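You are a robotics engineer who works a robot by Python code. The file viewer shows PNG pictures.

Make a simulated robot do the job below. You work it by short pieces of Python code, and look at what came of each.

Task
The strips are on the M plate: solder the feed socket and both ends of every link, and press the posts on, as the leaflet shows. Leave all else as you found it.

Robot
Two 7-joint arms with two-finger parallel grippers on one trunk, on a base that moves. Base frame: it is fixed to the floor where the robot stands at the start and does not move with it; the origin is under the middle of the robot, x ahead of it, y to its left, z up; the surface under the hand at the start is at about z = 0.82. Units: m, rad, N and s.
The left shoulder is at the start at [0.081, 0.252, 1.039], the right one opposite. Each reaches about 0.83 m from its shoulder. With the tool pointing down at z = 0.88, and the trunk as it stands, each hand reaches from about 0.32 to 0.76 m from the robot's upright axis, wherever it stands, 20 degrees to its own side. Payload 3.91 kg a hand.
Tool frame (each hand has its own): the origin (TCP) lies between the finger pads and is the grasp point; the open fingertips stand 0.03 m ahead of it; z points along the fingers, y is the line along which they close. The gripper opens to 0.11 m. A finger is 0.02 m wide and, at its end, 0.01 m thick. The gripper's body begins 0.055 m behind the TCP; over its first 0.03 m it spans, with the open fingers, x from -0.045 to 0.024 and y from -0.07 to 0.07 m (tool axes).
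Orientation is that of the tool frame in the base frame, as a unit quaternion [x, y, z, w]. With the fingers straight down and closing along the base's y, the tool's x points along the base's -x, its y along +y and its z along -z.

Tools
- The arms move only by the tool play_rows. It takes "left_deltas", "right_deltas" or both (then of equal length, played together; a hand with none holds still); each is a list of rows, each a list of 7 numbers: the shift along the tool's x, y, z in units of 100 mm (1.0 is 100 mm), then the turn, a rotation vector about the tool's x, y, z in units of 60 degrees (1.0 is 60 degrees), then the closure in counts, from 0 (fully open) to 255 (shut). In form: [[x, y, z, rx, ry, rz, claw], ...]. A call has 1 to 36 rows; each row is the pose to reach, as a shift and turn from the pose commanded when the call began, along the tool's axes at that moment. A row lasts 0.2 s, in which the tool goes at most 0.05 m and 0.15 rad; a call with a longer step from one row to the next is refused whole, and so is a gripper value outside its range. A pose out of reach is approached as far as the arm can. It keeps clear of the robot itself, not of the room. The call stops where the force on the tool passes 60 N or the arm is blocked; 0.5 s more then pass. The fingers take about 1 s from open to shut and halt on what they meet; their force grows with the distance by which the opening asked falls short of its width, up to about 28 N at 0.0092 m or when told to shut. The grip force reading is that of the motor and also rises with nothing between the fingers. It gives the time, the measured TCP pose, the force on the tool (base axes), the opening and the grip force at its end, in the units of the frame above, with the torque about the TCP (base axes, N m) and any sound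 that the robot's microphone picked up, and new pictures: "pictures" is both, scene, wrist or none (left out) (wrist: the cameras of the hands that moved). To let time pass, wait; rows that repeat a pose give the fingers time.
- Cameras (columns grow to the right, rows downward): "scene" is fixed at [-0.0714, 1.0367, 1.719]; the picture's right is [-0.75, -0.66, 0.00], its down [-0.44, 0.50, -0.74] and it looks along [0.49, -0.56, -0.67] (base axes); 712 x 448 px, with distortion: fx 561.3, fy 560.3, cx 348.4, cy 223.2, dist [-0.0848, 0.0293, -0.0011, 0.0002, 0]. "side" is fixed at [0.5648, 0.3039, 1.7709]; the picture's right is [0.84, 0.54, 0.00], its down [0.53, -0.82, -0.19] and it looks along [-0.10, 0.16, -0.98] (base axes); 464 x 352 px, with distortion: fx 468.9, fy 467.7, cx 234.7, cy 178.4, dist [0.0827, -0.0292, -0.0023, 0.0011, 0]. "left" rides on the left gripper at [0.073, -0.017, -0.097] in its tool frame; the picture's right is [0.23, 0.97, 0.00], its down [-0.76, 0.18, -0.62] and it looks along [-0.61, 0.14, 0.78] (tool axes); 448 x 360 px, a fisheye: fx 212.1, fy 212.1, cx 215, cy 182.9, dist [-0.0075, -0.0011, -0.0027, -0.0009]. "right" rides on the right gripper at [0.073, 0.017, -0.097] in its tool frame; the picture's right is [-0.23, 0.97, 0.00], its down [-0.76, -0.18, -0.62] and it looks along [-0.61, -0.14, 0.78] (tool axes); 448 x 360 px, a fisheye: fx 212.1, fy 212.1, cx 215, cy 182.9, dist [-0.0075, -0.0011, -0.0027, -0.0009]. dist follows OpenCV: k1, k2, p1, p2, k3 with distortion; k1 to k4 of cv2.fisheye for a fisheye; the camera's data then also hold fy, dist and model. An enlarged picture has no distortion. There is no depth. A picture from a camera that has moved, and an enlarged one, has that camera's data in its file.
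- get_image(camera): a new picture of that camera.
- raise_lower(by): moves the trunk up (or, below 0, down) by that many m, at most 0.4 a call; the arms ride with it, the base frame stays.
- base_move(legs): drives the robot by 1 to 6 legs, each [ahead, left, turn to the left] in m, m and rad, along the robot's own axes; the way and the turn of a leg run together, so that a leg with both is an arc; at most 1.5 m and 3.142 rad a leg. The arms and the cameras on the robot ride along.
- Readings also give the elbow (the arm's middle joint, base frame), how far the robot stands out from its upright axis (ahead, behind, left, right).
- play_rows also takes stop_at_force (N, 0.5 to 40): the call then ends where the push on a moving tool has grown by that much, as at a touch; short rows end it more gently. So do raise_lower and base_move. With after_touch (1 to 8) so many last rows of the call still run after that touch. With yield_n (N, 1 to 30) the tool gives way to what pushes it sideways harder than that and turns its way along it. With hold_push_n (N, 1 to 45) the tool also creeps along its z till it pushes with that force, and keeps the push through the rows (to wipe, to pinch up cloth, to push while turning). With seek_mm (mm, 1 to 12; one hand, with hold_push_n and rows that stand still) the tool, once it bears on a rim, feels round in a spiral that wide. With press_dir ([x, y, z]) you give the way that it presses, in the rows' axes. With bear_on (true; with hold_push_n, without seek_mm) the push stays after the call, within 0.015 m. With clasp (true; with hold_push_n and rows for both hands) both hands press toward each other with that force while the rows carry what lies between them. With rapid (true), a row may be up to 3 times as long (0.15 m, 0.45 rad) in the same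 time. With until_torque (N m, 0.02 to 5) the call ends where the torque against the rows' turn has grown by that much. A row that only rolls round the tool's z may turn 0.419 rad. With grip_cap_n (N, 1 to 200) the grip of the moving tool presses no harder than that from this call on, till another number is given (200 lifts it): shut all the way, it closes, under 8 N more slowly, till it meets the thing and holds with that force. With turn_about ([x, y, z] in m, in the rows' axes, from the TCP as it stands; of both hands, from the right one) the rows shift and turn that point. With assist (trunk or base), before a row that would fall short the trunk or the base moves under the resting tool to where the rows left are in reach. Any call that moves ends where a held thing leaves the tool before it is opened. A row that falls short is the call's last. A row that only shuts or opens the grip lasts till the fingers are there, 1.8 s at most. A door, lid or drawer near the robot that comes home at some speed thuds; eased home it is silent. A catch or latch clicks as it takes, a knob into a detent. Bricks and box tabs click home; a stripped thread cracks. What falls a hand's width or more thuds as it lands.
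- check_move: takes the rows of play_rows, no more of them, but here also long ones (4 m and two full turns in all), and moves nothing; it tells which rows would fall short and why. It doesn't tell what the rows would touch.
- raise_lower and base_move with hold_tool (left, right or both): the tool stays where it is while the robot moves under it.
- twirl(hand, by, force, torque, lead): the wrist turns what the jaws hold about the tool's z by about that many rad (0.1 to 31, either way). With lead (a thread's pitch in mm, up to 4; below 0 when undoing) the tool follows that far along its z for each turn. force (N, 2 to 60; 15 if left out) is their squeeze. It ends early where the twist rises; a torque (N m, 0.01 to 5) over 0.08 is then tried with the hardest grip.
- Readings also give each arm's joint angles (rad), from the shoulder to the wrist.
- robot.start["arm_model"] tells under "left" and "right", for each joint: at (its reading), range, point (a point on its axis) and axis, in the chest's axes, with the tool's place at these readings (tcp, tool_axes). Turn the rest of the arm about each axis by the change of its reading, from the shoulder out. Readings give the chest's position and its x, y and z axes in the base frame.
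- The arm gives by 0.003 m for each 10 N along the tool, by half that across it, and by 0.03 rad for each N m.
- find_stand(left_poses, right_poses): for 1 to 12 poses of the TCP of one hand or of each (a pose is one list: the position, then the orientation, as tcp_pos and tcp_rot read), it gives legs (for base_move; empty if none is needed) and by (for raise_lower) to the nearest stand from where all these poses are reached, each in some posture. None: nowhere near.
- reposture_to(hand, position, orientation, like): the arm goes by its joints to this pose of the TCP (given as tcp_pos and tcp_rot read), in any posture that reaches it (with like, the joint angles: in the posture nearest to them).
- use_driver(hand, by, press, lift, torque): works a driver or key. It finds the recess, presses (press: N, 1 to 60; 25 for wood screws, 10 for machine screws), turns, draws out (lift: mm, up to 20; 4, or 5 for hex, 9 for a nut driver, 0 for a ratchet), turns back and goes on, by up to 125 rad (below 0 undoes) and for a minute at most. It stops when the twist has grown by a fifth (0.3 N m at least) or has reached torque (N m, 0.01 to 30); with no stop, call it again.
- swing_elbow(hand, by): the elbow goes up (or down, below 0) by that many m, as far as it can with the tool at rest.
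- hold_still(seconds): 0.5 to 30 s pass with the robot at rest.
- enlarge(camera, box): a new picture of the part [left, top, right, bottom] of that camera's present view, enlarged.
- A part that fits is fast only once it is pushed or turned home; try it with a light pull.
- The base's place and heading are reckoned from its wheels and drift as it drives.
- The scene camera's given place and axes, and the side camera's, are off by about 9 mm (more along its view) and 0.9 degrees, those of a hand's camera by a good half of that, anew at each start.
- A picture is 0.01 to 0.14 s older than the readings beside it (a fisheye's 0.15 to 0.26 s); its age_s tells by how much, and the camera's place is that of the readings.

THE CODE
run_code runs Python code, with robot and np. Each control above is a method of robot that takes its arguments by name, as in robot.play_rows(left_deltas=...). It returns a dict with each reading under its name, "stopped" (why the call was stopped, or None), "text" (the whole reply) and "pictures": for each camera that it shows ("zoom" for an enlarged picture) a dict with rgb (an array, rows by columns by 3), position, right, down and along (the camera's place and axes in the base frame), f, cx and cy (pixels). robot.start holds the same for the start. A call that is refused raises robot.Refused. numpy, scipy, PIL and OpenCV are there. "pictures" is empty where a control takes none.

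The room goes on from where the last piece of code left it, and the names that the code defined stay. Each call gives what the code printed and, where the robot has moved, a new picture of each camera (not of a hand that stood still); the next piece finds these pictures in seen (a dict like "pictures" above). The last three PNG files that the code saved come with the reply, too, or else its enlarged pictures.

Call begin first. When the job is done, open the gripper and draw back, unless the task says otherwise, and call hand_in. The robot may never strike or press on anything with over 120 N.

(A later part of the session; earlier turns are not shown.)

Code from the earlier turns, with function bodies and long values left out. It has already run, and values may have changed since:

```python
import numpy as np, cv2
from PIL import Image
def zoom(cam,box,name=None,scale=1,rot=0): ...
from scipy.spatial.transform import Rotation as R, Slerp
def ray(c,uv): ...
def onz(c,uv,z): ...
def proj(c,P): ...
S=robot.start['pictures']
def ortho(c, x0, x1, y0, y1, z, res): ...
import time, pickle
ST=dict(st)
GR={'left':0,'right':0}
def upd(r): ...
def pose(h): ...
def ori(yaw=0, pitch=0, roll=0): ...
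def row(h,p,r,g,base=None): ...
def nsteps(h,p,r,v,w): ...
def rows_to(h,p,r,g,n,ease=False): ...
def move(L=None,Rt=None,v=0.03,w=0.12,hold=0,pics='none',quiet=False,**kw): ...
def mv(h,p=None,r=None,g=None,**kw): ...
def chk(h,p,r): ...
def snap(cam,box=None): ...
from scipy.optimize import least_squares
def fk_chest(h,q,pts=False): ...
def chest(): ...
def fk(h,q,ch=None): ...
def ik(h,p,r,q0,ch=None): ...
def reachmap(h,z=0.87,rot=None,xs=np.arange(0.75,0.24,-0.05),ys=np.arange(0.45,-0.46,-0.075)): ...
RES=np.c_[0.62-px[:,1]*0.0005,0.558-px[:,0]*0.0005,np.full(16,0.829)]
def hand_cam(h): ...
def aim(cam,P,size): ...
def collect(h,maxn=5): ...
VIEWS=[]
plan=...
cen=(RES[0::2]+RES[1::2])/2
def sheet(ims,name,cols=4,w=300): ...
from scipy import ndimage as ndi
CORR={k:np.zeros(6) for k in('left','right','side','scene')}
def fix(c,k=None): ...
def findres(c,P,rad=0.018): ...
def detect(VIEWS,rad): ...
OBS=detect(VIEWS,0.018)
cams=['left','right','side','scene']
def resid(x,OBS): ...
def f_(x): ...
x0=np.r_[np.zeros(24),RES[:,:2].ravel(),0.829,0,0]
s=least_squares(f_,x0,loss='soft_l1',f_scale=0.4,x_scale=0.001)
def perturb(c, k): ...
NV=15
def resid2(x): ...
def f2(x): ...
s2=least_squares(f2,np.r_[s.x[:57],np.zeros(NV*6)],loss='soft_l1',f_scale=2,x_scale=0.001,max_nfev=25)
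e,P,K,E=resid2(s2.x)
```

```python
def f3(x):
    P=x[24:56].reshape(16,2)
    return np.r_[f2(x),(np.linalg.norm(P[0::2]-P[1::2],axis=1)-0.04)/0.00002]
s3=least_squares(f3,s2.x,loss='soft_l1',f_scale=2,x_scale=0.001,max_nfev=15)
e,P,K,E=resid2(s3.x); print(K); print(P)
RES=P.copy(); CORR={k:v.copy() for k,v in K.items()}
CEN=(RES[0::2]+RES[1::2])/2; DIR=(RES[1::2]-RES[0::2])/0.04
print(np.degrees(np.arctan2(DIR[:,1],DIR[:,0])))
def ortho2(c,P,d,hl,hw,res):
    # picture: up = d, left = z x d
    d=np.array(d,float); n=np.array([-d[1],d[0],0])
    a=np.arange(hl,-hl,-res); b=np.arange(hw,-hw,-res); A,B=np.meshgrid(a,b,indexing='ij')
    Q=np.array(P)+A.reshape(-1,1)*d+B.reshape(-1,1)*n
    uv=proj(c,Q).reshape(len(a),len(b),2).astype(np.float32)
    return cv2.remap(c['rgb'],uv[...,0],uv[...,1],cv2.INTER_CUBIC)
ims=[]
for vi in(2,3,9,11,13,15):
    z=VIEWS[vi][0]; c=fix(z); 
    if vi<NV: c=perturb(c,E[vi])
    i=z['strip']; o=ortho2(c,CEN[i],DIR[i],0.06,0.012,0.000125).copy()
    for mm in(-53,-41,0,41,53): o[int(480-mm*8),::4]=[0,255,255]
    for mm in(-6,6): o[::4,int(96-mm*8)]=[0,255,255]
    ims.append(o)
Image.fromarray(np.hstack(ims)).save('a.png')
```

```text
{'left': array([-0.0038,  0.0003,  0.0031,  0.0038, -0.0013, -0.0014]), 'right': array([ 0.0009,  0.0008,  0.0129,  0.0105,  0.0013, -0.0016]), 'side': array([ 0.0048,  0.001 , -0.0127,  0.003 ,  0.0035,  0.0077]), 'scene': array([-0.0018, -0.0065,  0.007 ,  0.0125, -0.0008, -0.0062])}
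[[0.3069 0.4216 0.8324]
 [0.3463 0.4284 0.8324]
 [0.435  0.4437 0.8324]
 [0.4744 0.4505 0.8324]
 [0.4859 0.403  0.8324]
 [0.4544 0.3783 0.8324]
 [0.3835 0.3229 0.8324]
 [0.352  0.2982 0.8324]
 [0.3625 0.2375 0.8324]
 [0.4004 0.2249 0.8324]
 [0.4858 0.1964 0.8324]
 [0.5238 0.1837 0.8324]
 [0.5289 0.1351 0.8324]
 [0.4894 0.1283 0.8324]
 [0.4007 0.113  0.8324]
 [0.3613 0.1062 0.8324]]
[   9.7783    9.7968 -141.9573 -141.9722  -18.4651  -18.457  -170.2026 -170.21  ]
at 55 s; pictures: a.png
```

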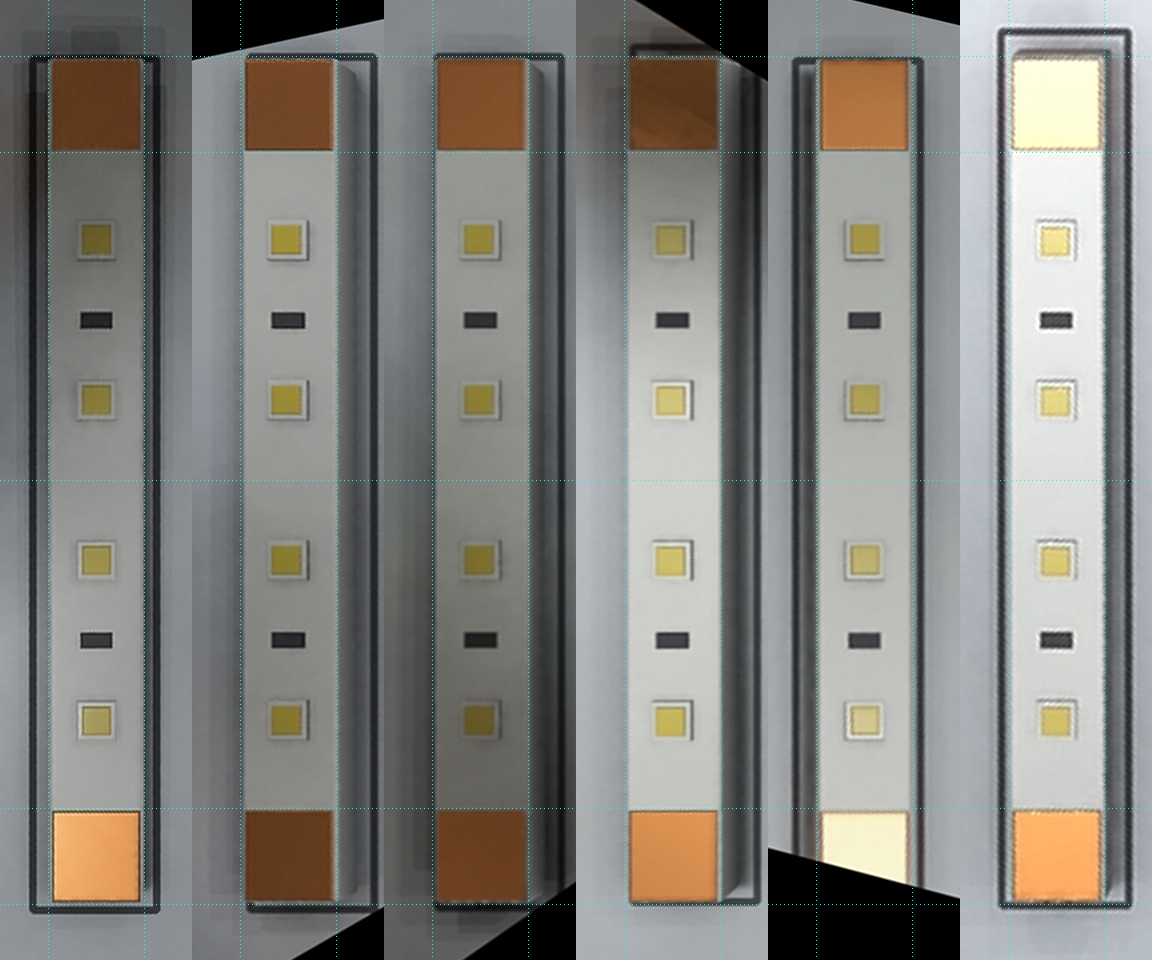

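```python
ZP=0.8321
PAD=np.array([CEN[i]+s_*0.047*DIR[i] for i in range(8) for s_ in(-1,1)]); PAD[:,2]=ZP
for k in range(7): 
    a,b=PAD[2*k+1],PAD[2*k+2]; print(k,(a+b)/2,np.linalg.norm(a-b)*1e3,np.degrees(np.arctan2(*(b-a)[[1,0]])))
ELAST={'left':np.zeros(6),'right':np.zeros(6)}
def solve_pose(zs,e0,rads=(0.008,),prior=(0.002,0.005),verbose=False):
    e=e0.copy()
    for rad in rads:
        obs=[]
        for z in zs:
            c=perturb(fix(z),e); uv=proj(c,RES); H,W=z['rgb'].shape[:2]
            for j in range(16):
                if 8<uv[j,0]<W-8 and 8<uv[j,1]<H-8 and np.dot(RES[j]-c['position'],c['along'])>0.03:
                    Q=findres(c,RES[j],rad)
                    if Q is not None: obs.append((fix(z),j,proj(c,Q)))
        def g(k):
            o=[]
            for c,j,uv in obs:
                c=perturb(c,k); o.append((proj(c,RES[j])-uv)/c['f']*np.dot(RES[j]-c['position'],c['along'])*1e3/0.04)
            return np.r_[np.array(o).ravel(),(k-e0)/np.array([prior[0]]*3+[prior[1]]*3)]
        s_=least_squares(g,e,loss='soft_l1',f_scale=1.5,x_scale=0.001); e=s_.x
    cov=np.linalg.inv(s_.jac.T@s_.jac); n=len({j for _,j,_ in obs}); rms=np.sqrt(np.mean(s_.fun[:-6]**2))*0.04 if obs else 9
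    if verbose: print('pnp n',n,'rms',round(rms,3),'e',(e*1e3).round(2),'sd',(np.sqrt(np.diag(cov))*1e3).round(2))
    return e,n,rms
def true_pose(h,e):
    p,r=pose(h); return p+e[:3],R.from_rotvec(e[3:])*r
def locate(h,maxn=4,verbose=False,**kw):
    zs=collect(h,maxn); e,n,rms=solve_pose(zs,ELAST[h],verbose=verbose,**kw)
    return e,zs
def delta(h,d,rv=(0,0,0),n=1,hold=2,**kw):
    p,r=pose(h); rs=[row(h,p+np.array(d)*(i+1)/n,R.from_rotvec(np.array(rv,float)*(i+1)/n)*r,GR[h]) for i in range(n)]
    return upd(robot.play_rows(**{h+'_deltas':rs+[rs[-1]]*hold},pictures='none',**kw))
mv('right',[0.42,0.22,0.93],ori(10),hold=2)
e,_=locate('right',verbose=True); pt,rt=true_pose('right',e); pm=pose('right')[0]
for d in([0,0,0],[0.001,0,0],[0.001,0,0],[-0.001,0,0],[0,0.0005,0],[0,0,-0.001],[0,0,-0.01],[0,0,0.001],[0.01,0,0],[0,-0.002,0]):
    delta('right',d); e,_=locate('right'); p2,r2=true_pose('right',e)
    print(np.array(d)*1e3,'read',((pose('right')[0]-pm)*1e3).round(2),'seen',((p2-pt)*1e3).round(2),((r2*rt.inv()).as_rotvec()*1e3).round(1),'e',(e*1e3).round(2)); pt,rt=p2,r2; pm=pose('right')[0]
```

```text
0 [0.3907 0.436  0.8321] 36.01836260372385 9.885129067834947
1 [0.5041 0.4374 0.8321] 36.01419917024102 -80.21905086783909
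2 [0.4189 0.3506 0.8321] 36.016872434602504 -141.9406347793218
3 [0.3338 0.2638 0.8321] 36.02378003942924 -80.20055088000848
4 [0.4431 0.2106 0.8321] 36.020795552973404 -18.418293551296138
5 [0.5524 0.1574 0.8321] 36.00751003918695 -80.2466038931026
6 [0.4451 0.1206 0.8321] 36.03757543181312 -170.21851384089385
right p [0.4202 0.2206 0.928 ] err mm [ 0.2  0.6 -2. ] rot err 0.52 F [0.4, 0.3, 0.0] open 0.1101 gf 0.0
pnp n 8 rms 0.021 e [ 0.51  0.88  0.28 -1.9   1.21 -1.38] sd [0.05 0.07 0.03 0.58 0.46 0.17]
[0. 0. 0.] read [-0.1  0.4  0.1] seen [-0.42 -0.36  0.25] [ 2.2 -1.4  0. ] e [ 0.18  0.12  0.43  0.27 -0.15 -1.37]
[1. 0. 0.] read [ 0.1 -0.1  0. ] seen [ 0.03 -0.01 -0.  ] [-0.3 -0.1  0.1] e [ 0.11  0.22  0.43 -0.04 -0.23 -1.26]
[1. 0. 0.] read [ 1.5  0.3 -0.3] seen [ 1.37 -1.18 -2.41] [ 1.3 -0.6  0.3] e [-0.02 -1.26 -1.68  1.3  -0.86 -0.94]
[-1.  0.  0.] read [-1.6  0.   0.5] seen [-2.62  0.62  2.34] [-1.   0.9  0.6] e [-1.04 -0.64  0.16  0.31  0.06 -0.36]
[0.  0.5 0. ] read [0. 0. 0.] seen [ 0.55 -0.   -0.04] [-0.   0.   0.2] e [-0.49 -0.65  0.13  0.29  0.1  -0.14]
[ 0.  0. -1.] read [-2.   1.9 -1.3] seen [-1.25  1.95 -1.49] [ 1.3 -0.8 -1.5] e [ 0.26 -0.59 -0.06  1.57 -0.74 -1.62]
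[  0.   0. -10.] read [  1.9  -1.5 -10. ] seen [ 2.02 -2.51 -9.11] [-1.2  0.4  2.8] e [ 0.38 -1.61  0.83  0.38 -0.36  1.18]
[0. 0. 1.] read [-0.2 -0.3  0.6] seen [-0.95  0.61  1.56] [-0.3  0.1 -1.3] e [-0.37 -0.7   1.78  0.11 -0.26 -0.14]
[10.  0.  0.] read [ 9.9 -1.4 -0.6] seen [10.53 -0.03 -2.72] [-0.7 -0.4  0.2] e [ 0.26  0.67 -0.33 -0.58 -0.69  0.04]
[ 0. -2.  0.] read [ 0.1 -0.9  2.4] seen [-0.06 -1.31  3.28] [-0.3  0.6 -1.4] e [ 0.1   0.26  0.55 -0.86 -0.09 -1.32]
at 65 s; pictures: scene, right, side, 387_zoom.png, 388_zoom.png, 389_zoom.png
```

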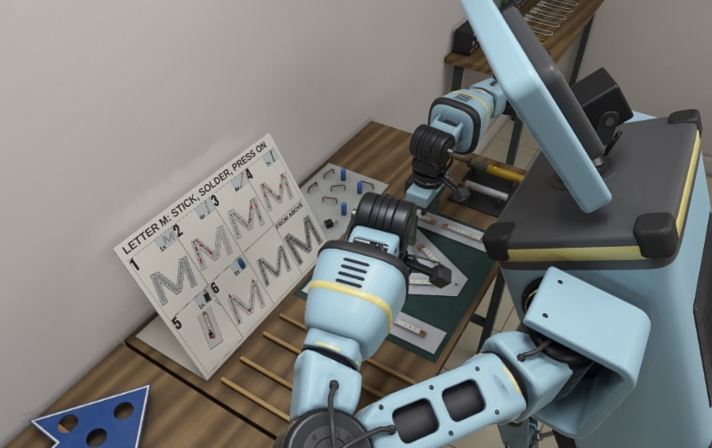

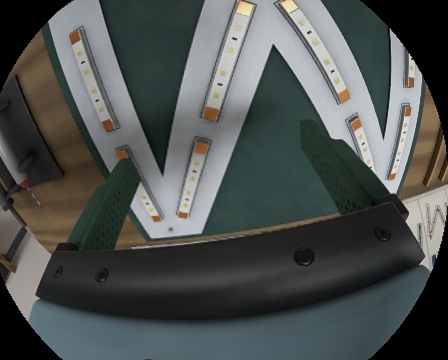

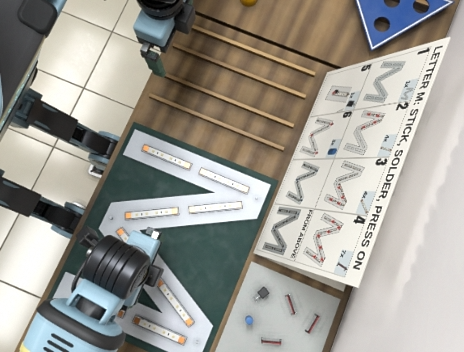

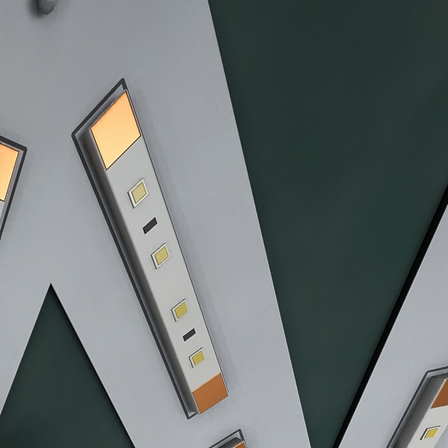

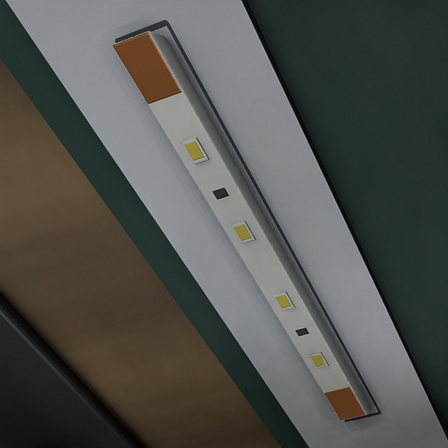

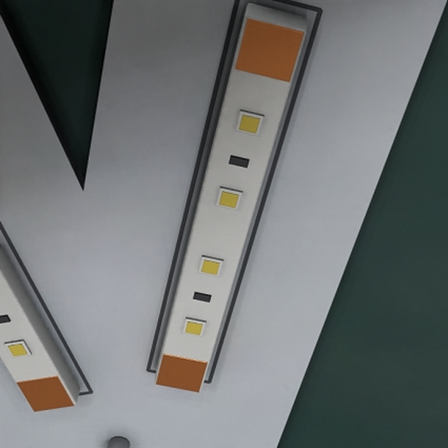

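```python
e,_=locate('right'); P0,R0=true_pose('right',e); M0=pose('right')[0]
def rep(tag,h='right'):
    e,_=locate(h,3); p2,r2=true_pose(h,e)
    print(tag,'t',ST['t'],'read',((pose(h)[0]-M0)*1e3).round(1),'seen',((p2-P0)*1e3).round(2),((r2*R0.inv()).as_rotvec()*1e3).round(1),'chest',ST['chest position'],ST['robot x, y, heading'],ST[h+'_joint angles'])
for i in range(5):
    upd(robot.hold_still(seconds=1.0)); rep('hold')
for i in range(5):
    delta('right',[0,0,0],hold=3); rep('zero')
```

```text
hold t 65.7 read [0. 0. 0.] seen [-0.03  0.07 -0.03] [0.1 0.3 0.1] chest [0.0505, 0.2816, 1.1258] [0.0023, 0.2718, 0.175] [2.061, 0.639, -1.592, 2.112, -1.59, 1.559, -1.679]
hold t 66.7 read [0. 0. 0.] seen [-0.03  0.08 -0.03] [0.1 0.3 0.1] chest [0.0505, 0.2816, 1.1258] [0.0023, 0.2718, 0.175] [2.061, 0.637, -1.592, 2.112, -1.59, 1.559, -1.679]
hold t 67.7 read [0. 0. 0.] seen [-0.03  0.06 -0.03] [0.1 0.2 0.1] chest [0.0505, 0.2816, 1.1258] [0.0023, 0.2718, 0.175] [2.061, 0.639, -1.592, 2.112, -1.59, 1.559, -1.679]
hold t 68.7 read [0. 0. 0.] seen [-0.06  0.07 -0.02] [0.  0.1 0.1] chest [0.0505, 0.2816, 1.1258] [0.0023, 0.2718, 0.175] [2.061, 0.637, -1.592, 2.112, -1.59, 1.559, -1.679]
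hold t 69.7 read [0. 0. 0.] seen [-0.03  0.07 -0.04] [0.  0.3 0.1] chest [0.0505, 0.2816, 1.1258] [0.0023, 0.2718, 0.175] [2.061, 0.637, -1.592, 2.112, -1.59, 1.559, -1.679]
zero t 70.6 read [0. 0. 0.] seen [-0.02  0.06 -0.03] [0.1 0.4 0.1] chest [0.0505, 0.2816, 1.1258] [0.0023, 0.2718, 0.175] [2.061, 0.637, -1.592, 2.112, -1.59, 1.559, -1.679]
zero t 71.5 read [0. 0. 0.] seen [-0.03  0.07 -0.03] [0.  0.3 0.1] chest [0.0505, 0.2816, 1.1258] [0.0023, 0.2718, 0.175] [2.061, 0.637, -1.592, 2.112, -1.59, 1.559, -1.679]
zero t 72.4 read [0. 0. 0.] seen [-0.03  0.07 -0.03] [0.1 0.3 0.1] chest [0.0505, 0.2816, 1.1258] [0.0023, 0.2718, 0.175] [2.061, 0.637, -1.592, 2.112, -1.59, 1.559, -1.679]
zero t 73.3 read [0. 0. 0.] seen [-0.04  0.07 -0.04] [0.  0.3 0.1] chest [0.0505, 0.2816, 1.1258] [0.0023, 0.2718, 0.175] [2.061, 0.637, -1.592, 2.112, -1.59, 1.559, -1.679]
zero t 74.2 read [0. 0. 0.] seen [-0.03  0.06 -0.03] [0.1 0.4 0.1] chest [0.0505, 0.2816, 1.1258] [0.0023, 0.2718, 0.175] [2.061, 0.637, -1.592, 2.112, -1.59, 1.559, -1.679]
at 74 s; pictures: scene, side, 432_zoom.png, 433_zoom.png, 434_zoom.png
```

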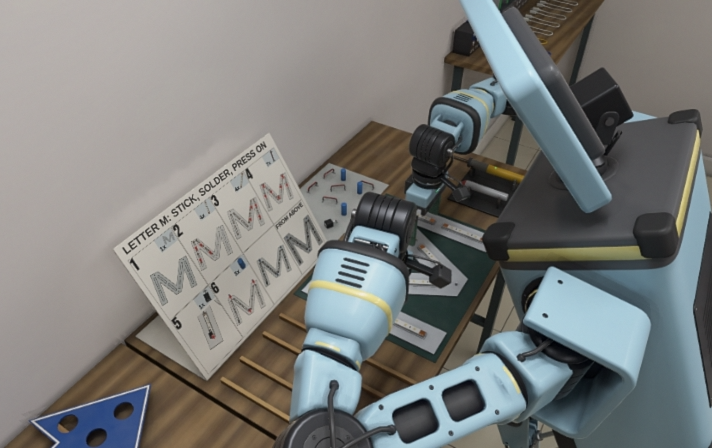

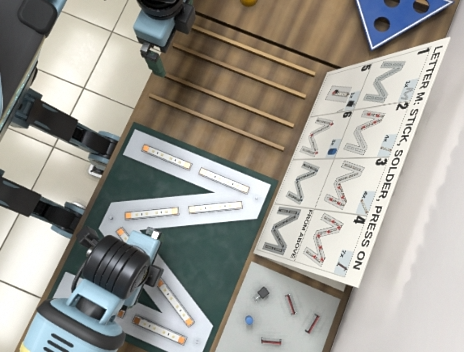

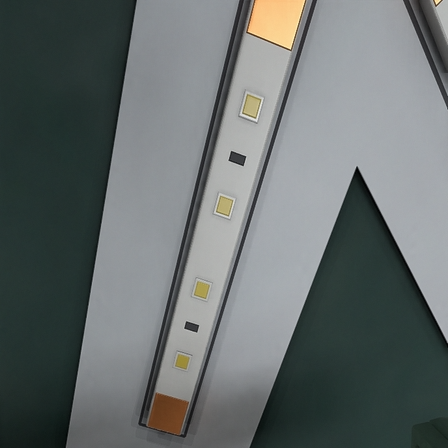

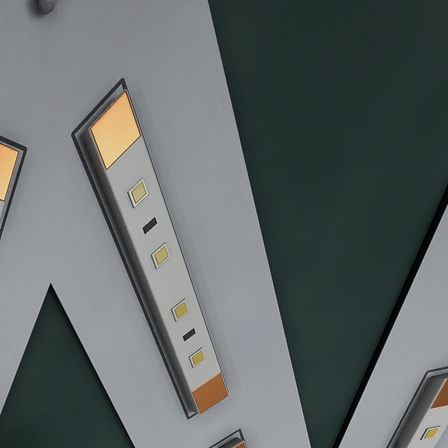

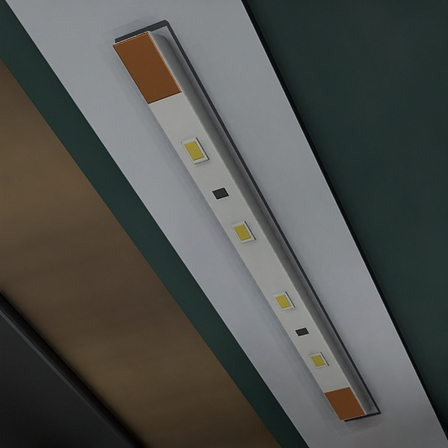

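```python
def jrow(h,dq):
    q=np.array(ST[h+'_joint angles']); p0,r0,_=fk(h,q); p1,r1,_=fk(h,q+dq)
    return row(h,p1,r1,GR[h],base=(p0,r0)),p1-p0,(r1*r0.inv()).as_rotvec()
def jmove(h,dq,n=1,hold=2,**kw):
    rs=[jrow(h,np.array(dq,float)*(i+1)/n)[0] for i in range(n)]
    return upd(robot.play_rows(**{h+'_deltas':rs+[rs[-1]]*hold},pictures='none',**kw))
e,_=locate('right'); pt,rt=true_pose('right',e)
for j,a in[(5,0.004),(5,0.004),(5,0.004),(5,-0.004),(5,-0.004),(4,0.004),(4,0.004),(4,-0.004),(4,-0.004),(6,0.01),(6,-0.01),(5,0.02),(4,0.02)]:
    dq=np.zeros(7); dq[j]=a; _,dp,dr=jrow('right',dq); q0=np.array(ST['right_joint angles'])
    jmove('right',dq); e,_=locate('right',3); p2,r2=true_pose('right',e)
    print(j,a,'want',(dp*1e3).round(2),(dr*1e3).round(1),'seen',((p2-pt)*1e3).round(2),((r2*rt.inv()).as_rotvec()*1e3).round(1),'dq',((np.array(ST['right_joint angles'])-q0)*1e3).round(0)); pt,rt=p2,r2
```

```text
5 0.004 want [ 0.06 -0.76  0.01] [-4.  -0.3 -0. ] seen [-0.07 -1.18 -0.64] [ 2.4 -1.8  0.7] dq [ 0.  5.  0.  3. -2.  0. -2.]
5 0.004 want [ 0.05 -0.76  0.01] [-4.  -0.3 -0. ] seen [ 1.48 -2.23 -0.65] [-1.4 -0.7 -0. ] dq [ 0.  4.  0. -1.  0.  0. -1.]
5 0.004 want [ 0.05 -0.76  0.01] [-4.  -0.3 -0. ] seen [-1.46  0.38  2.58] [-11.7   0.3   2.2] dq [ 2. -5. -3. -2.  4. 10.  0.]
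5 -0.004 want [-0.05  0.76 -0.01] [4.  0.3 0. ] seen [-0.37 -0.34 -1.71] [ 2.4 -2.3  0.1] dq [ 0. -4.  0. -4.  0.  0.  1.]
5 -0.004 want [-0.05  0.76 -0.01] [4.  0.3 0. ] seen [1.6  2.4  0.17] [10.   2.7 -0.8] dq [ -4.   5.   3.   7.  -4. -10.   0.]
4 0.004 want [-0.76 -0.05  0.  ] [-0.3  4.  -0.1] seen [-0.61  0.36 -0.47] [-0.7 -1.8  0.5] dq [ 0. -1.  0.  0.  0.  1.  4.]
4 0.004 want [-0.76 -0.05  0.  ] [-0.3  4.  -0.1] seen [-0.24 -1.52  0.31] [-4.2  8.7  0.2] dq [ 2. -2.  0. -3.  7.  4. -2.]
4 -0.004 want [ 0.76  0.05 -0.  ] [ 0.3 -4.   0.1] seen [-0.01  0.12  0.19] [-0.  -0.4  0. ] dq [0. 0. 0. 0. 0. 0. 0.]
4 -0.004 want [ 0.76  0.05 -0.  ] [ 0.3 -4.   0.1] seen [-0.19  1.98 -0.29] [ 5.1 -4.3  0.2] dq [-2.  2.  2.  0. -7. -4. -2.]
6 0.01 want [-0.  0. -0.] [  0.   -0.1 -10. ] seen [ 0.36 -0.37 -1.12] [ 0.8 -1.9 -8.6] dq [-1.  0.  0.  0. -1.  0.  9.]
6 -0.01 want [ 0. -0.  0.] [-0.   0.1 10. ] seen [-0.6   1.43  0.47] [ 1.3 -3.6  7.5] dq [ 1.  0.  0.  0.  0.  0. -9.]
5 0.02 want [ 0.26 -3.79  0.06] [-20.   -1.4  -0.1] seen [ 1.53 -6.39 -1.18] [-18.6   4.6   0.8] dq [ 4.  1. -5.  0.  5. 16. -3.]
4 0.02 want [-3.79 -0.26  0.04] [-1.4 19.9 -0.4] seen [-3.04 -1.47 -0.73] [-5.1 13.8 -1.1] dq [-4. -1.  3. -2. 15.  4.  2.]
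at 83 s; pictures: scene, right, side, 489_zoom.png, 490_zoom.png, 491_zoom.png
```

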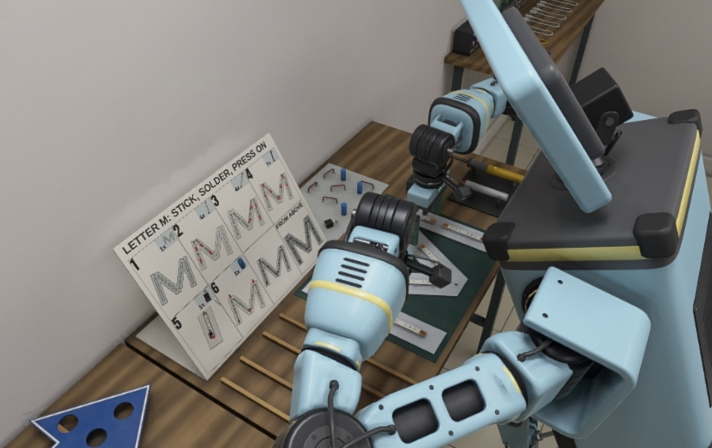

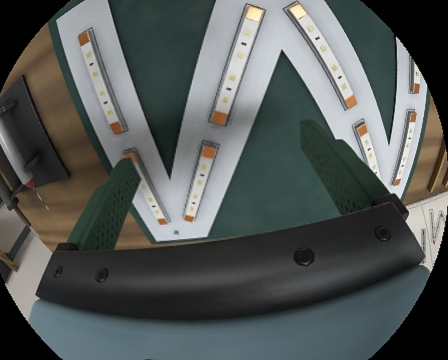

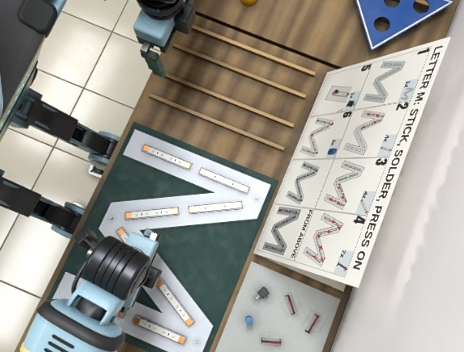

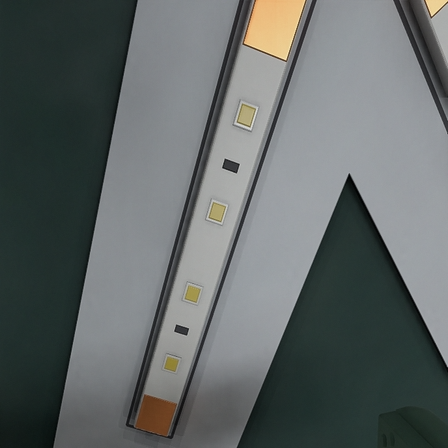

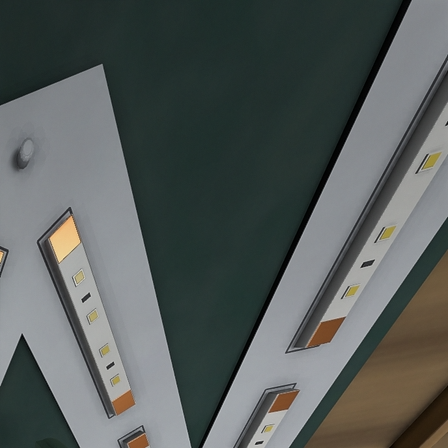

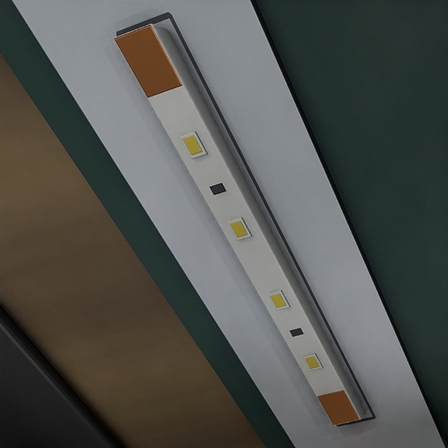

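```python
rng=np.random.default_rng(0)
for n,hold in[(1,0),(8,0),(8,6),(1,8)]:
    cum=np.zeros(3); errs=[]; rerr=[]
    for d in([0,0,-0.005],[0,0,0.005],[0.004,0,0],[0,0.004,0],[0,0,-0.004],[-0.004,-0.004,0.004]):
        t0=ST['t']; delta('right',d,n=n,hold=hold); cum+=d
        e,_=locate('right',3); p2,r2=true_pose('right',e); errs.append((p2-cum-pt)*1e3); rerr.append((r2*rt.inv()).as_rotvec()*1e3)
    print(n,hold,'dt',round(ST['t']-t0,1),'sd',np.std(errs,0).round(2),np.std(rerr,0).round(1)); print(np.array(errs).round(1).tolist())
```

```text
1 0 dt 0.6 sd [1.24 0.55 1.97] [1.  0.8 0.7]
[[-1.1, 0.4, 2.6], [-1.4, 0.8, -2.0], [-4.3, 0.6, 0.1], [-1.1, 1.0, 2.4], [-1.7, 2.1, 4.1], [-0.5, 1.1, 0.8]]
8 0 dt 1.8 sd [0.49 0.82 0.9 ] [0.7 0.8 0.7]
[[-2.2, 0.8, 2.9], [-2.0, 0.5, 0.6], [-1.4, 1.9, 1.4], [-1.4, 1.0, 2.6], [-2.7, 1.1, 2.5], [-2.6, 2.9, 0.8]]
8 6 dt 2.9 sd [0.51 0.53 0.9 ] [0.3 1.3 0.7]
[[-2.6, 0.7, 0.8], [-1.6, 1.3, 1.3], [-2.6, 1.8, 0.3], [-1.9, 2.4, 1.1], [-1.9, 1.3, 3.1], [-1.1, 1.8, 1.8]]
1 8 dt 1.9 sd [0.69 0.69 0.65] [0.9 0.8 0.4]
[[-1.0, 2.1, 1.9], [-3.0, -0.0, 0.1], [-2.0, 0.8, 2.0], [-1.9, 0.3, 1.4], [-1.1, 1.1, 0.8], [-2.5, 1.2, 1.4]]
at 127 s; pictures: scene, side, 586_zoom.png, 587_zoom.png, 588_zoom.png
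```

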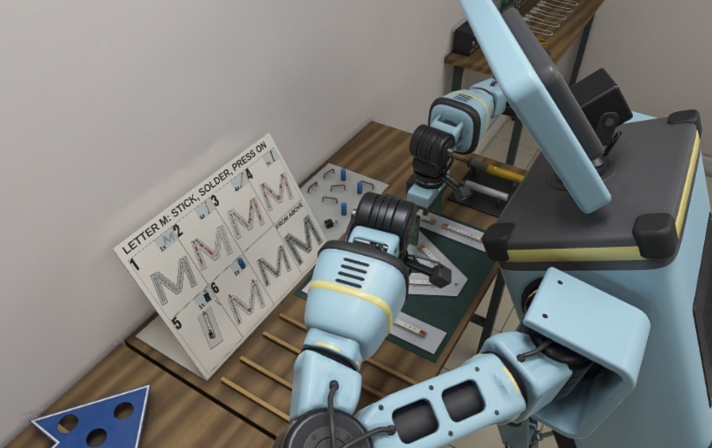

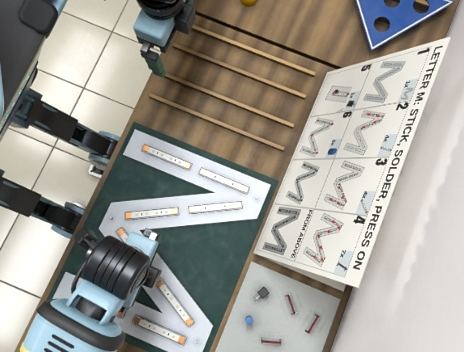

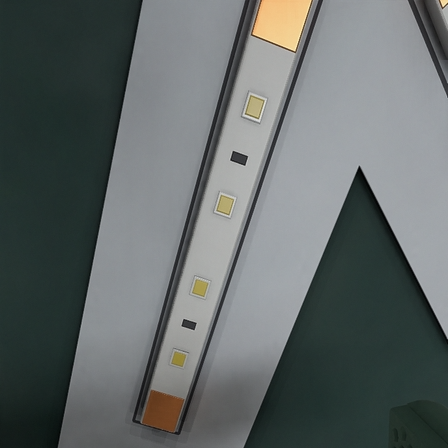

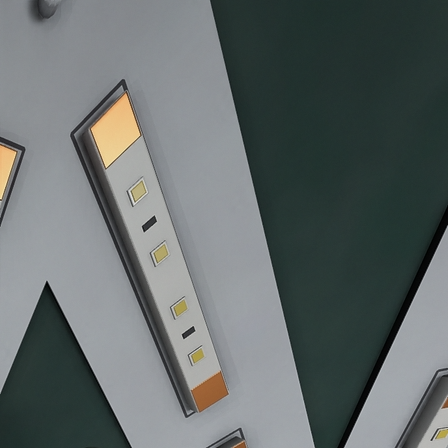

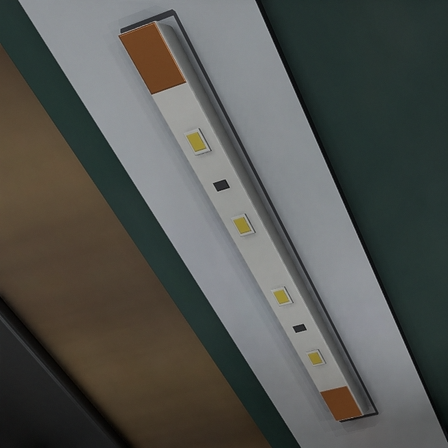

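```python
# map frame = base frame + BO (odometry offset: dx,dy,dz,yaw about the plate middle)
BO={'t':np.zeros(3),'r':R.identity()}
PC=np.array([0.42,0.28,0.83])
def tomap(p,r): return BO['r'].apply(p-PC)+PC+BO['t'],BO['r']*r
def mpose(h): return tomap(*pose(h))
CMD={}; VAR={}
def reset_cmd(h): CMD[h]=mpose(h); VAR[h]=1.0
def blend(h,p,r,var):
    a=VAR[h]/(VAR[h]+var); p0,r0=CMD[h]
    CMD[h]=(p0+a*(p-p0),R.from_rotvec(a*(r*r0.inv()).as_rotvec())*r0); VAR[h]*=(1-a)
for h in('left','right'): reset_cmd(h)
def play(paths,pics='none',quiet=False,useread=True,**kw):
    # paths: {hand:[(p,r,g),...]} in the map frame
    a={h+'_deltas':[row(h,p,r,g,base=CMD[h]) for p,r,g in P] for h,P in paths.items()}
    r=upd(robot.play_rows(**a,pictures=pics,**kw))
    for h,P in paths.items():
        p,q,g=P[-1]; GR[h]=g; pm,qm=mpose(h)
        dist=np.linalg.norm(p-CMD[h][0])+0.2*(q*CMD[h][1].inv()).magnitude()
        if r['stopped'] or np.linalg.norm(pm-p)>0.008 or kw.get('hold_push_n') or kw.get('yield_n'):
            reset_cmd(h)
            if not r['stopped']: print('NOTE off by',((pm-p)*1e3).round(1))
        else:
            CMD[h]=(np.array(p),q); VAR[h]+=(dist/0.2)**2
            if useread and dist>0.03: blend(h,pm,qm,1.5)
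        if not quiet or r['stopped']:
            print(h,'t',ST['t'],'p',pm,'err',((pm-p)*1e3).round(1),round(np.degrees((qm.inv()*q).magnitude()),1),'F',ST[h+'_ft_force'],'T',ST[h+'_ft_torque'],'open',ST[h+'_opening'],'gf',ST[h+'_grasp_force'])
    if r['stopped']: print('STOPPED',r['stopped'])
    for ln in r['text'].split('\n'):
        if ':' not in ln or ln.split(':')[0].strip() not in KNOWN: print('>>',ln)
    return r
KNOWN={'t','trunk travel left (down, up)','robot x, y, heading','stands out','chest position','chest axes'}|{h+s_ for h in('left','right') for s_ in('_tcp_pos','_tcp_rot','_ft_force','_ft_torque','_opening','_grasp_force','_joint angles','_elbow'," joints allow a turn about the tool's z of")}
def seg(a,b,n,g,ease=True):
    (p0,r0),(p1,r1)=a,b; rv=(r0.inv()*r1).as_rotvec(); o=[]
    for i in range(1,n+1):
        s=i/n
        if ease: s=0.35*s+0.65*(1-np.cos(np.pi*s))/2
        o.append((p0+(p1-p0)*s,r0*R.from_rotvec(rv*s),g))
    return o
def move(L=None,Rt=None,v=0.025,w=0.10,hold=1,nmin=3,**kw):
    T={}
    for h,t in(('left',L),('right',Rt)):
        if t is not None:
            t=list(t)+[None]*2
            T[h]=(CMD[h][0] if t[0] is None else np.array(t[0],float),CMD[h][1] if t[1] is None else t[1],GR[h] if t[2] is None else t[2])
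    n=max([nmin]+[int(np.ceil(max(np.linalg.norm(T[h][0]-CMD[h][0])/v,(T[h][1]*CMD[h][1].inv()).magnitude()/w))) for h in T])
    paths={h:seg(CMD[h],T[h][:2],n,T[h][2]) for h in T}
    paths={h:P+[P[-1]]*hold for h,P in paths.items()}
    for i in range(0,n+hold,36):
        r=play({h:P[i:i+36] for h,P in paths.items()},**kw)
        if r['stopped']: break
    return r
def chk(h,*prs):
    if len(prs)==2 and isinstance(prs[1],R): prs=[prs]
    return robot.check_move(**{h+'_deltas':[row(h,p,r,GR[h],base=CMD[h]) for p,r in prs]})['text']
def cmap(c):
    # a hand camera's picture, taken to the map frame
    d=dict(c); d['position']=BO['r'].apply(c['position']-PC)+PC+BO['t']
    for n in('right','down','along'): d[n]=BO['r'].apply(c[n])
    if 'tcp' in c: d['tcp']=tomap(*c['tcp'])
    return d
_snap=snap; _hand_cam=hand_cam
def snap(cam,box=None):
    c=_snap(cam,box); return cmap(c) if cam in('left','right') else c
def hand_cam(h):
    c=cmap(_hand_cam(h)); c['cam']=h; c['tcp']=mpose(h); return c
def aim(cam,P,size):
    c=fix(hand_cam(cam) if cam in('left','right') else dict(S[cam],cam=cam))
    uv=proj(c,np.array(P)); H,W=S[cam]['rgb'].shape[:2]
    a=1 if cam in('left','right') else W/H
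    hx,hy=size*a/2,size/2
    u=np.clip(uv[0],hx,W-hx); v=np.clip(uv[1],hy,H-hy)
    return snap(cam,[u-hx,v-hy,u+hx,v+hy])
def true_pose(h,e):
    p,r=mpose(h); return p+e[:3],R.from_rotvec(e[3:])*r
def rebase(h,poses):
    Es=[]
    for p,r_ in poses:
        mv(h,p,r_,quiet=True,hold=2); zs=collect(h,5)
        e,n,rms=solve_pose(zs,np.zeros(6),rads=(0.017,0.008),prior=(0.01,0.02),verbose=True)
        pt,rt=true_pose(h,e); p0,r0=pose(h); Es.append((p0,r0,pt,rt))
    yaw=np.mean([(rt*r0.inv()).as_rotvec()[2] for p0,r0,pt,rt in Es]); BO['r']=R.from_rotvec([0,0,yaw])
    BO['t']=np.mean([pt-PC-BO['r'].apply(p0-PC) for p0,r0,pt,rt in Es],0)
    print('BO',BO['t']*1e3,yaw*1e3)
    for k in('left','right'): reset_cmd(k)
def drive(legs):
    r=upd(robot.base_move(legs=legs)); print(r['stopped'],ST['robot x, y, heading'])
    for k in('left','right'): reset_cmd(k)
    return r
mv('right',[0.42,0.15,1.0],ori(10))
drive([[0.07,0,0]])
rebase('right',[([0.42,0.22,0.96],ori(10)),([0.45,0.19,0.94],ori(10)),([0.45,0.26,0.95],ori(10))])
mv('right',[0.62,0.2,0.98],ori(10))
z=aim('right',[0.69,0.22,0.83],130); Image.fromarray(z['rgb']).resize((896,896),Image.LANCZOS).save('a.png')
```

```text
right t 128.0 p [0.4211 0.1488 1.0007] err [ 1.1 -1.2  0.7] 0.1 F [-0.8, 0.6, 0.8] T [0.04, 0.0, 0.02] open 0.1101 gf 0.1
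None [0.0734, 0.2819, 0.169]
>> left_mean force: [-0.25, -0.06, 0.1]
>> right_mean force: [-0.3, 0.22, -0.15]
pnp n 10 rms 0.026 e [ 0.27 -0.12 -0.14 -1.5  -0.86 -1.22] sd [0.06 0.1  0.04 0.65 0.45 0.15]
>> left_mean force: [0.45, 0.1, 0.3]
>> right_mean force: [0.14, 0.18, 0.21]
pnp n 12 rms 0.044 e [-1.17 -0.84  1.18  2.    0.52  0.74] sd [0.06 0.04 0.03 0.24 0.49 0.09]
>> left_mean force: [-0.18, 0.0, -0.02]
>> right_mean force: [-0.05, 0.41, 0.16]
pnp n 10 rms 0.154 e [-0.94 -0.06  0.35 -0.82 -1.77 -0.33] sd [0.08 0.05 0.03 0.26 0.56 0.12]
BO [-0.6018 -0.3389  0.4647] -0.2671497783340977
right t 135.1 p [0.6199 0.1989 0.9788] err [-0.1 -1.1 -1.2] 0.3 F [-0.6, -0.8, 0.3] T [0.02, -0.01, 0.02] open 0.1101 gf 0.1
at 135 s; pictures: scene, right, left, side, a.png
```

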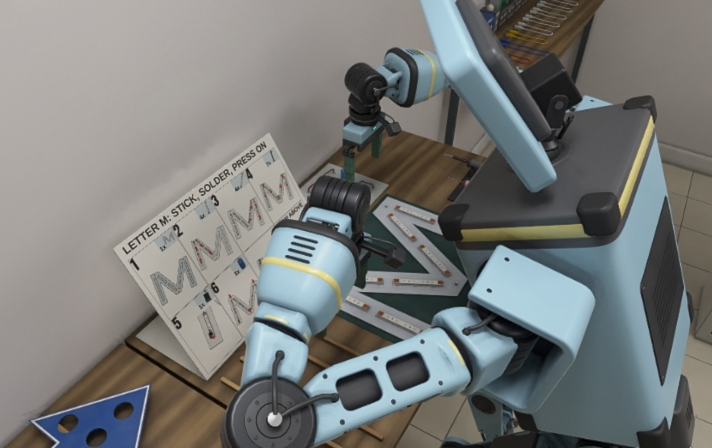

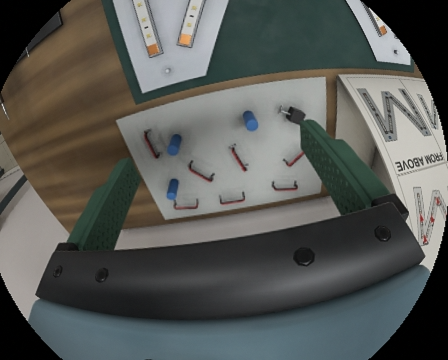

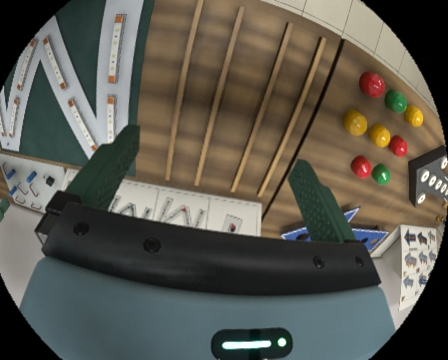

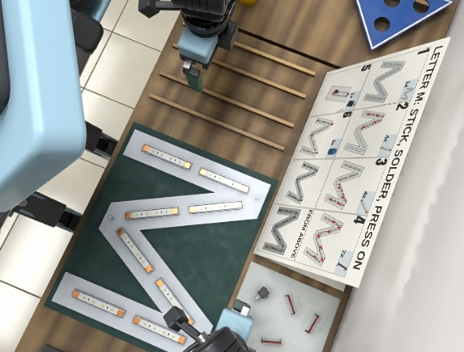

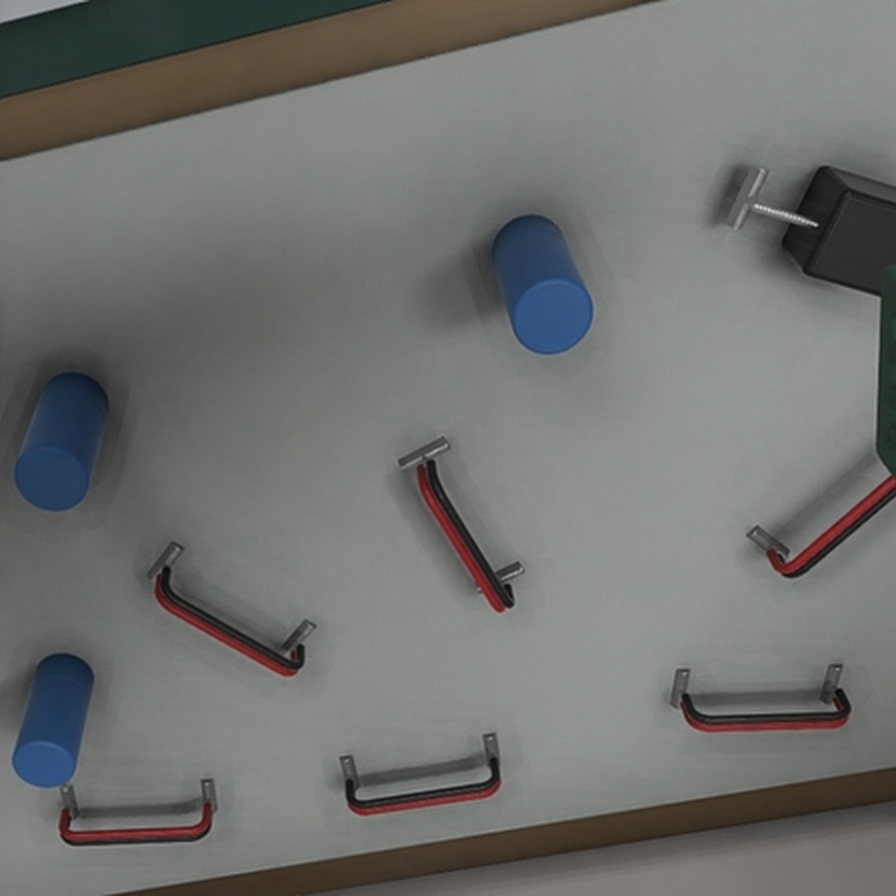

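```python
KNOWN|={'left_mean force','right_mean force'}
mv('right',[0.58,0.08,1.0],ori(10))
print(chk('left',[0.52,0.44,0.97],ori(10,15)))
mv('left',[0.52,0.44,0.97],ori(10,15))
c=snap('left'); Image.fromarray(c['rgb']).resize((896,720)).save('c.png')
def show(z,name,s=2,rot=0):
    im=Image.fromarray(z['rgb'] if isinstance(z,dict) else z); im=im.resize((int(im.width*s),int(im.height*s)),Image.LANCZOS)
    if rot: im=im.rotate(rot,expand=True)
    im.save(name)
show(aim('left',[0.60,0.42,0.855],90),'a.png',2,180)
```

```text
right t 136.8 p [0.5811 0.0798 0.9991] err [ 1.1 -0.2 -0.9] 0.6 F [-0.3, 0.6, -1.6] T [-0.01, -0.03, 0.01] open 0.1101 gf 0.1
every row is in reach
left t 139.2 p [0.5199 0.4399 0.9701] err [-0.1 -0.1  0.1] 0.3 F [-0.1, 1.3, -0.1] T [0.0, -0.01, 0.0] open 0.1101 gf 0.2
at 139 s; pictures: scene, right, left, side, c.png, a.png
```

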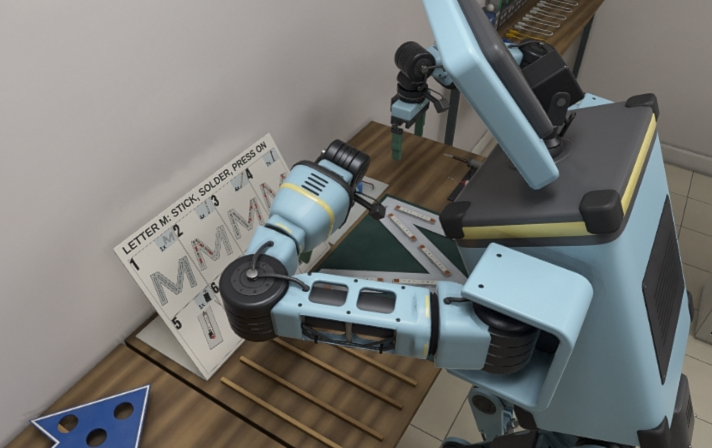

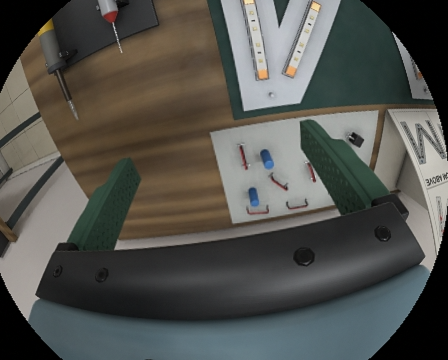

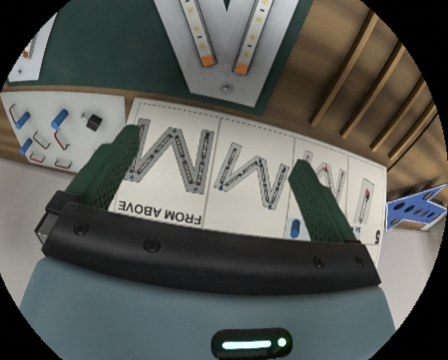

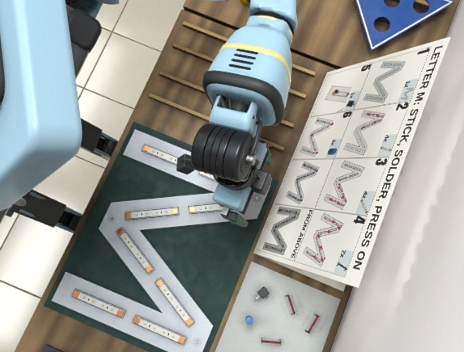

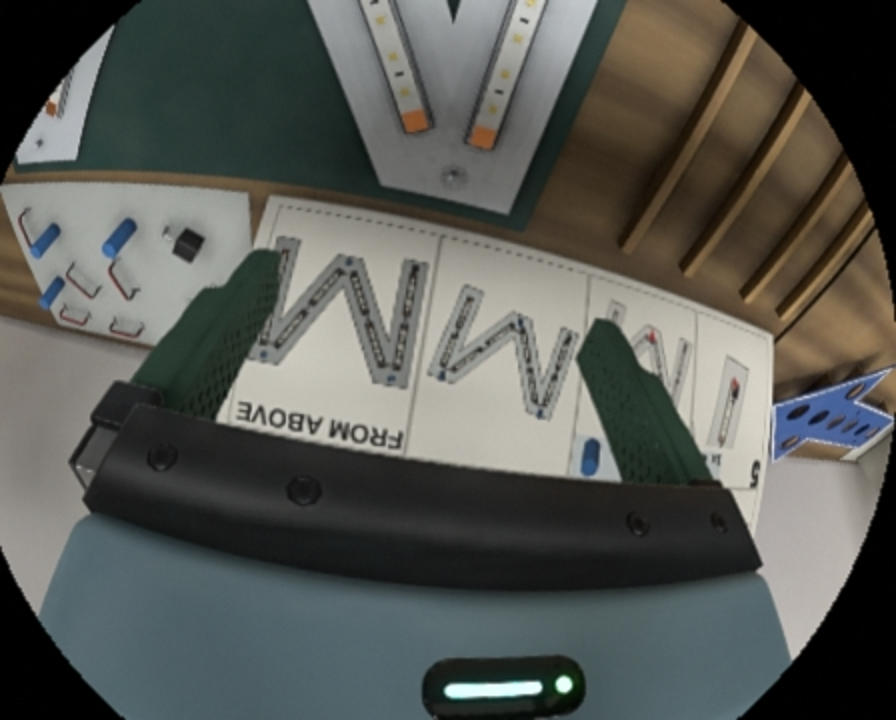

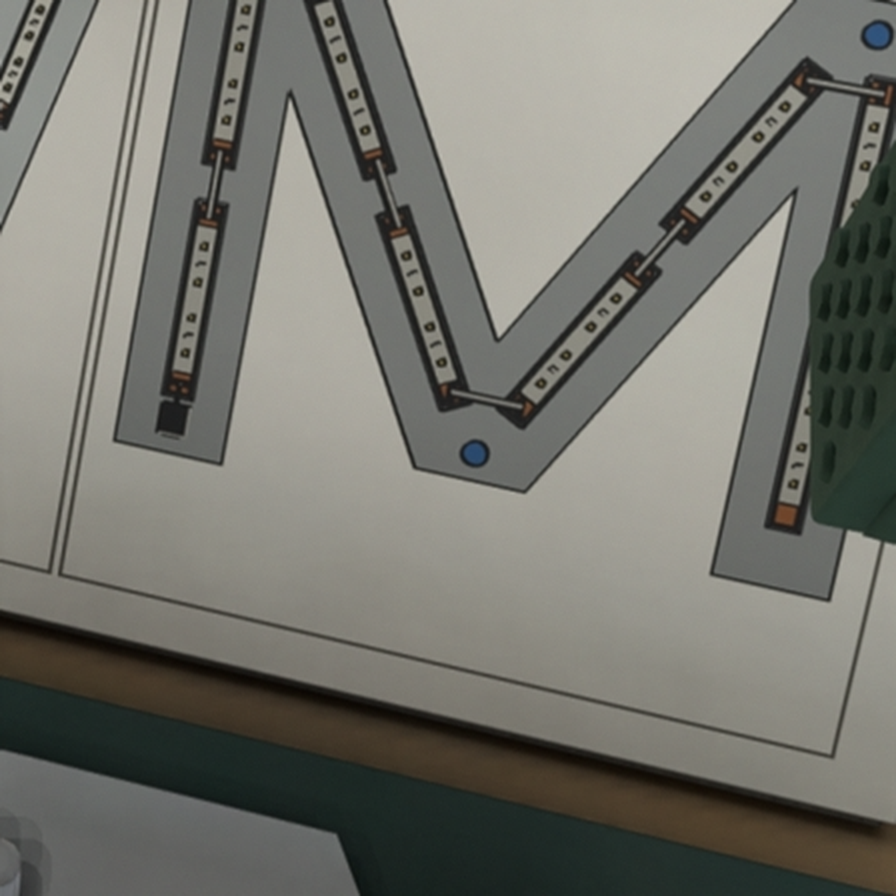

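```python
show(snap('left',[220,138,290,208]),'a.png',2,180)
mv('left',[0.53,0.43,1.03],ori(10,35))
c=snap('left'); show(c,'c.png',1.5)
```

```text
left t 140.6 p [0.5298 0.4309 1.0292] err [-0.2  0.9 -0.8] 0.4 F [0.7, 0.3, 0.3] T [0.03, 0.02, 0.0] open 0.1101 gf 0.0
at 141 s; pictures: scene, left, side, a.png, c.png
```

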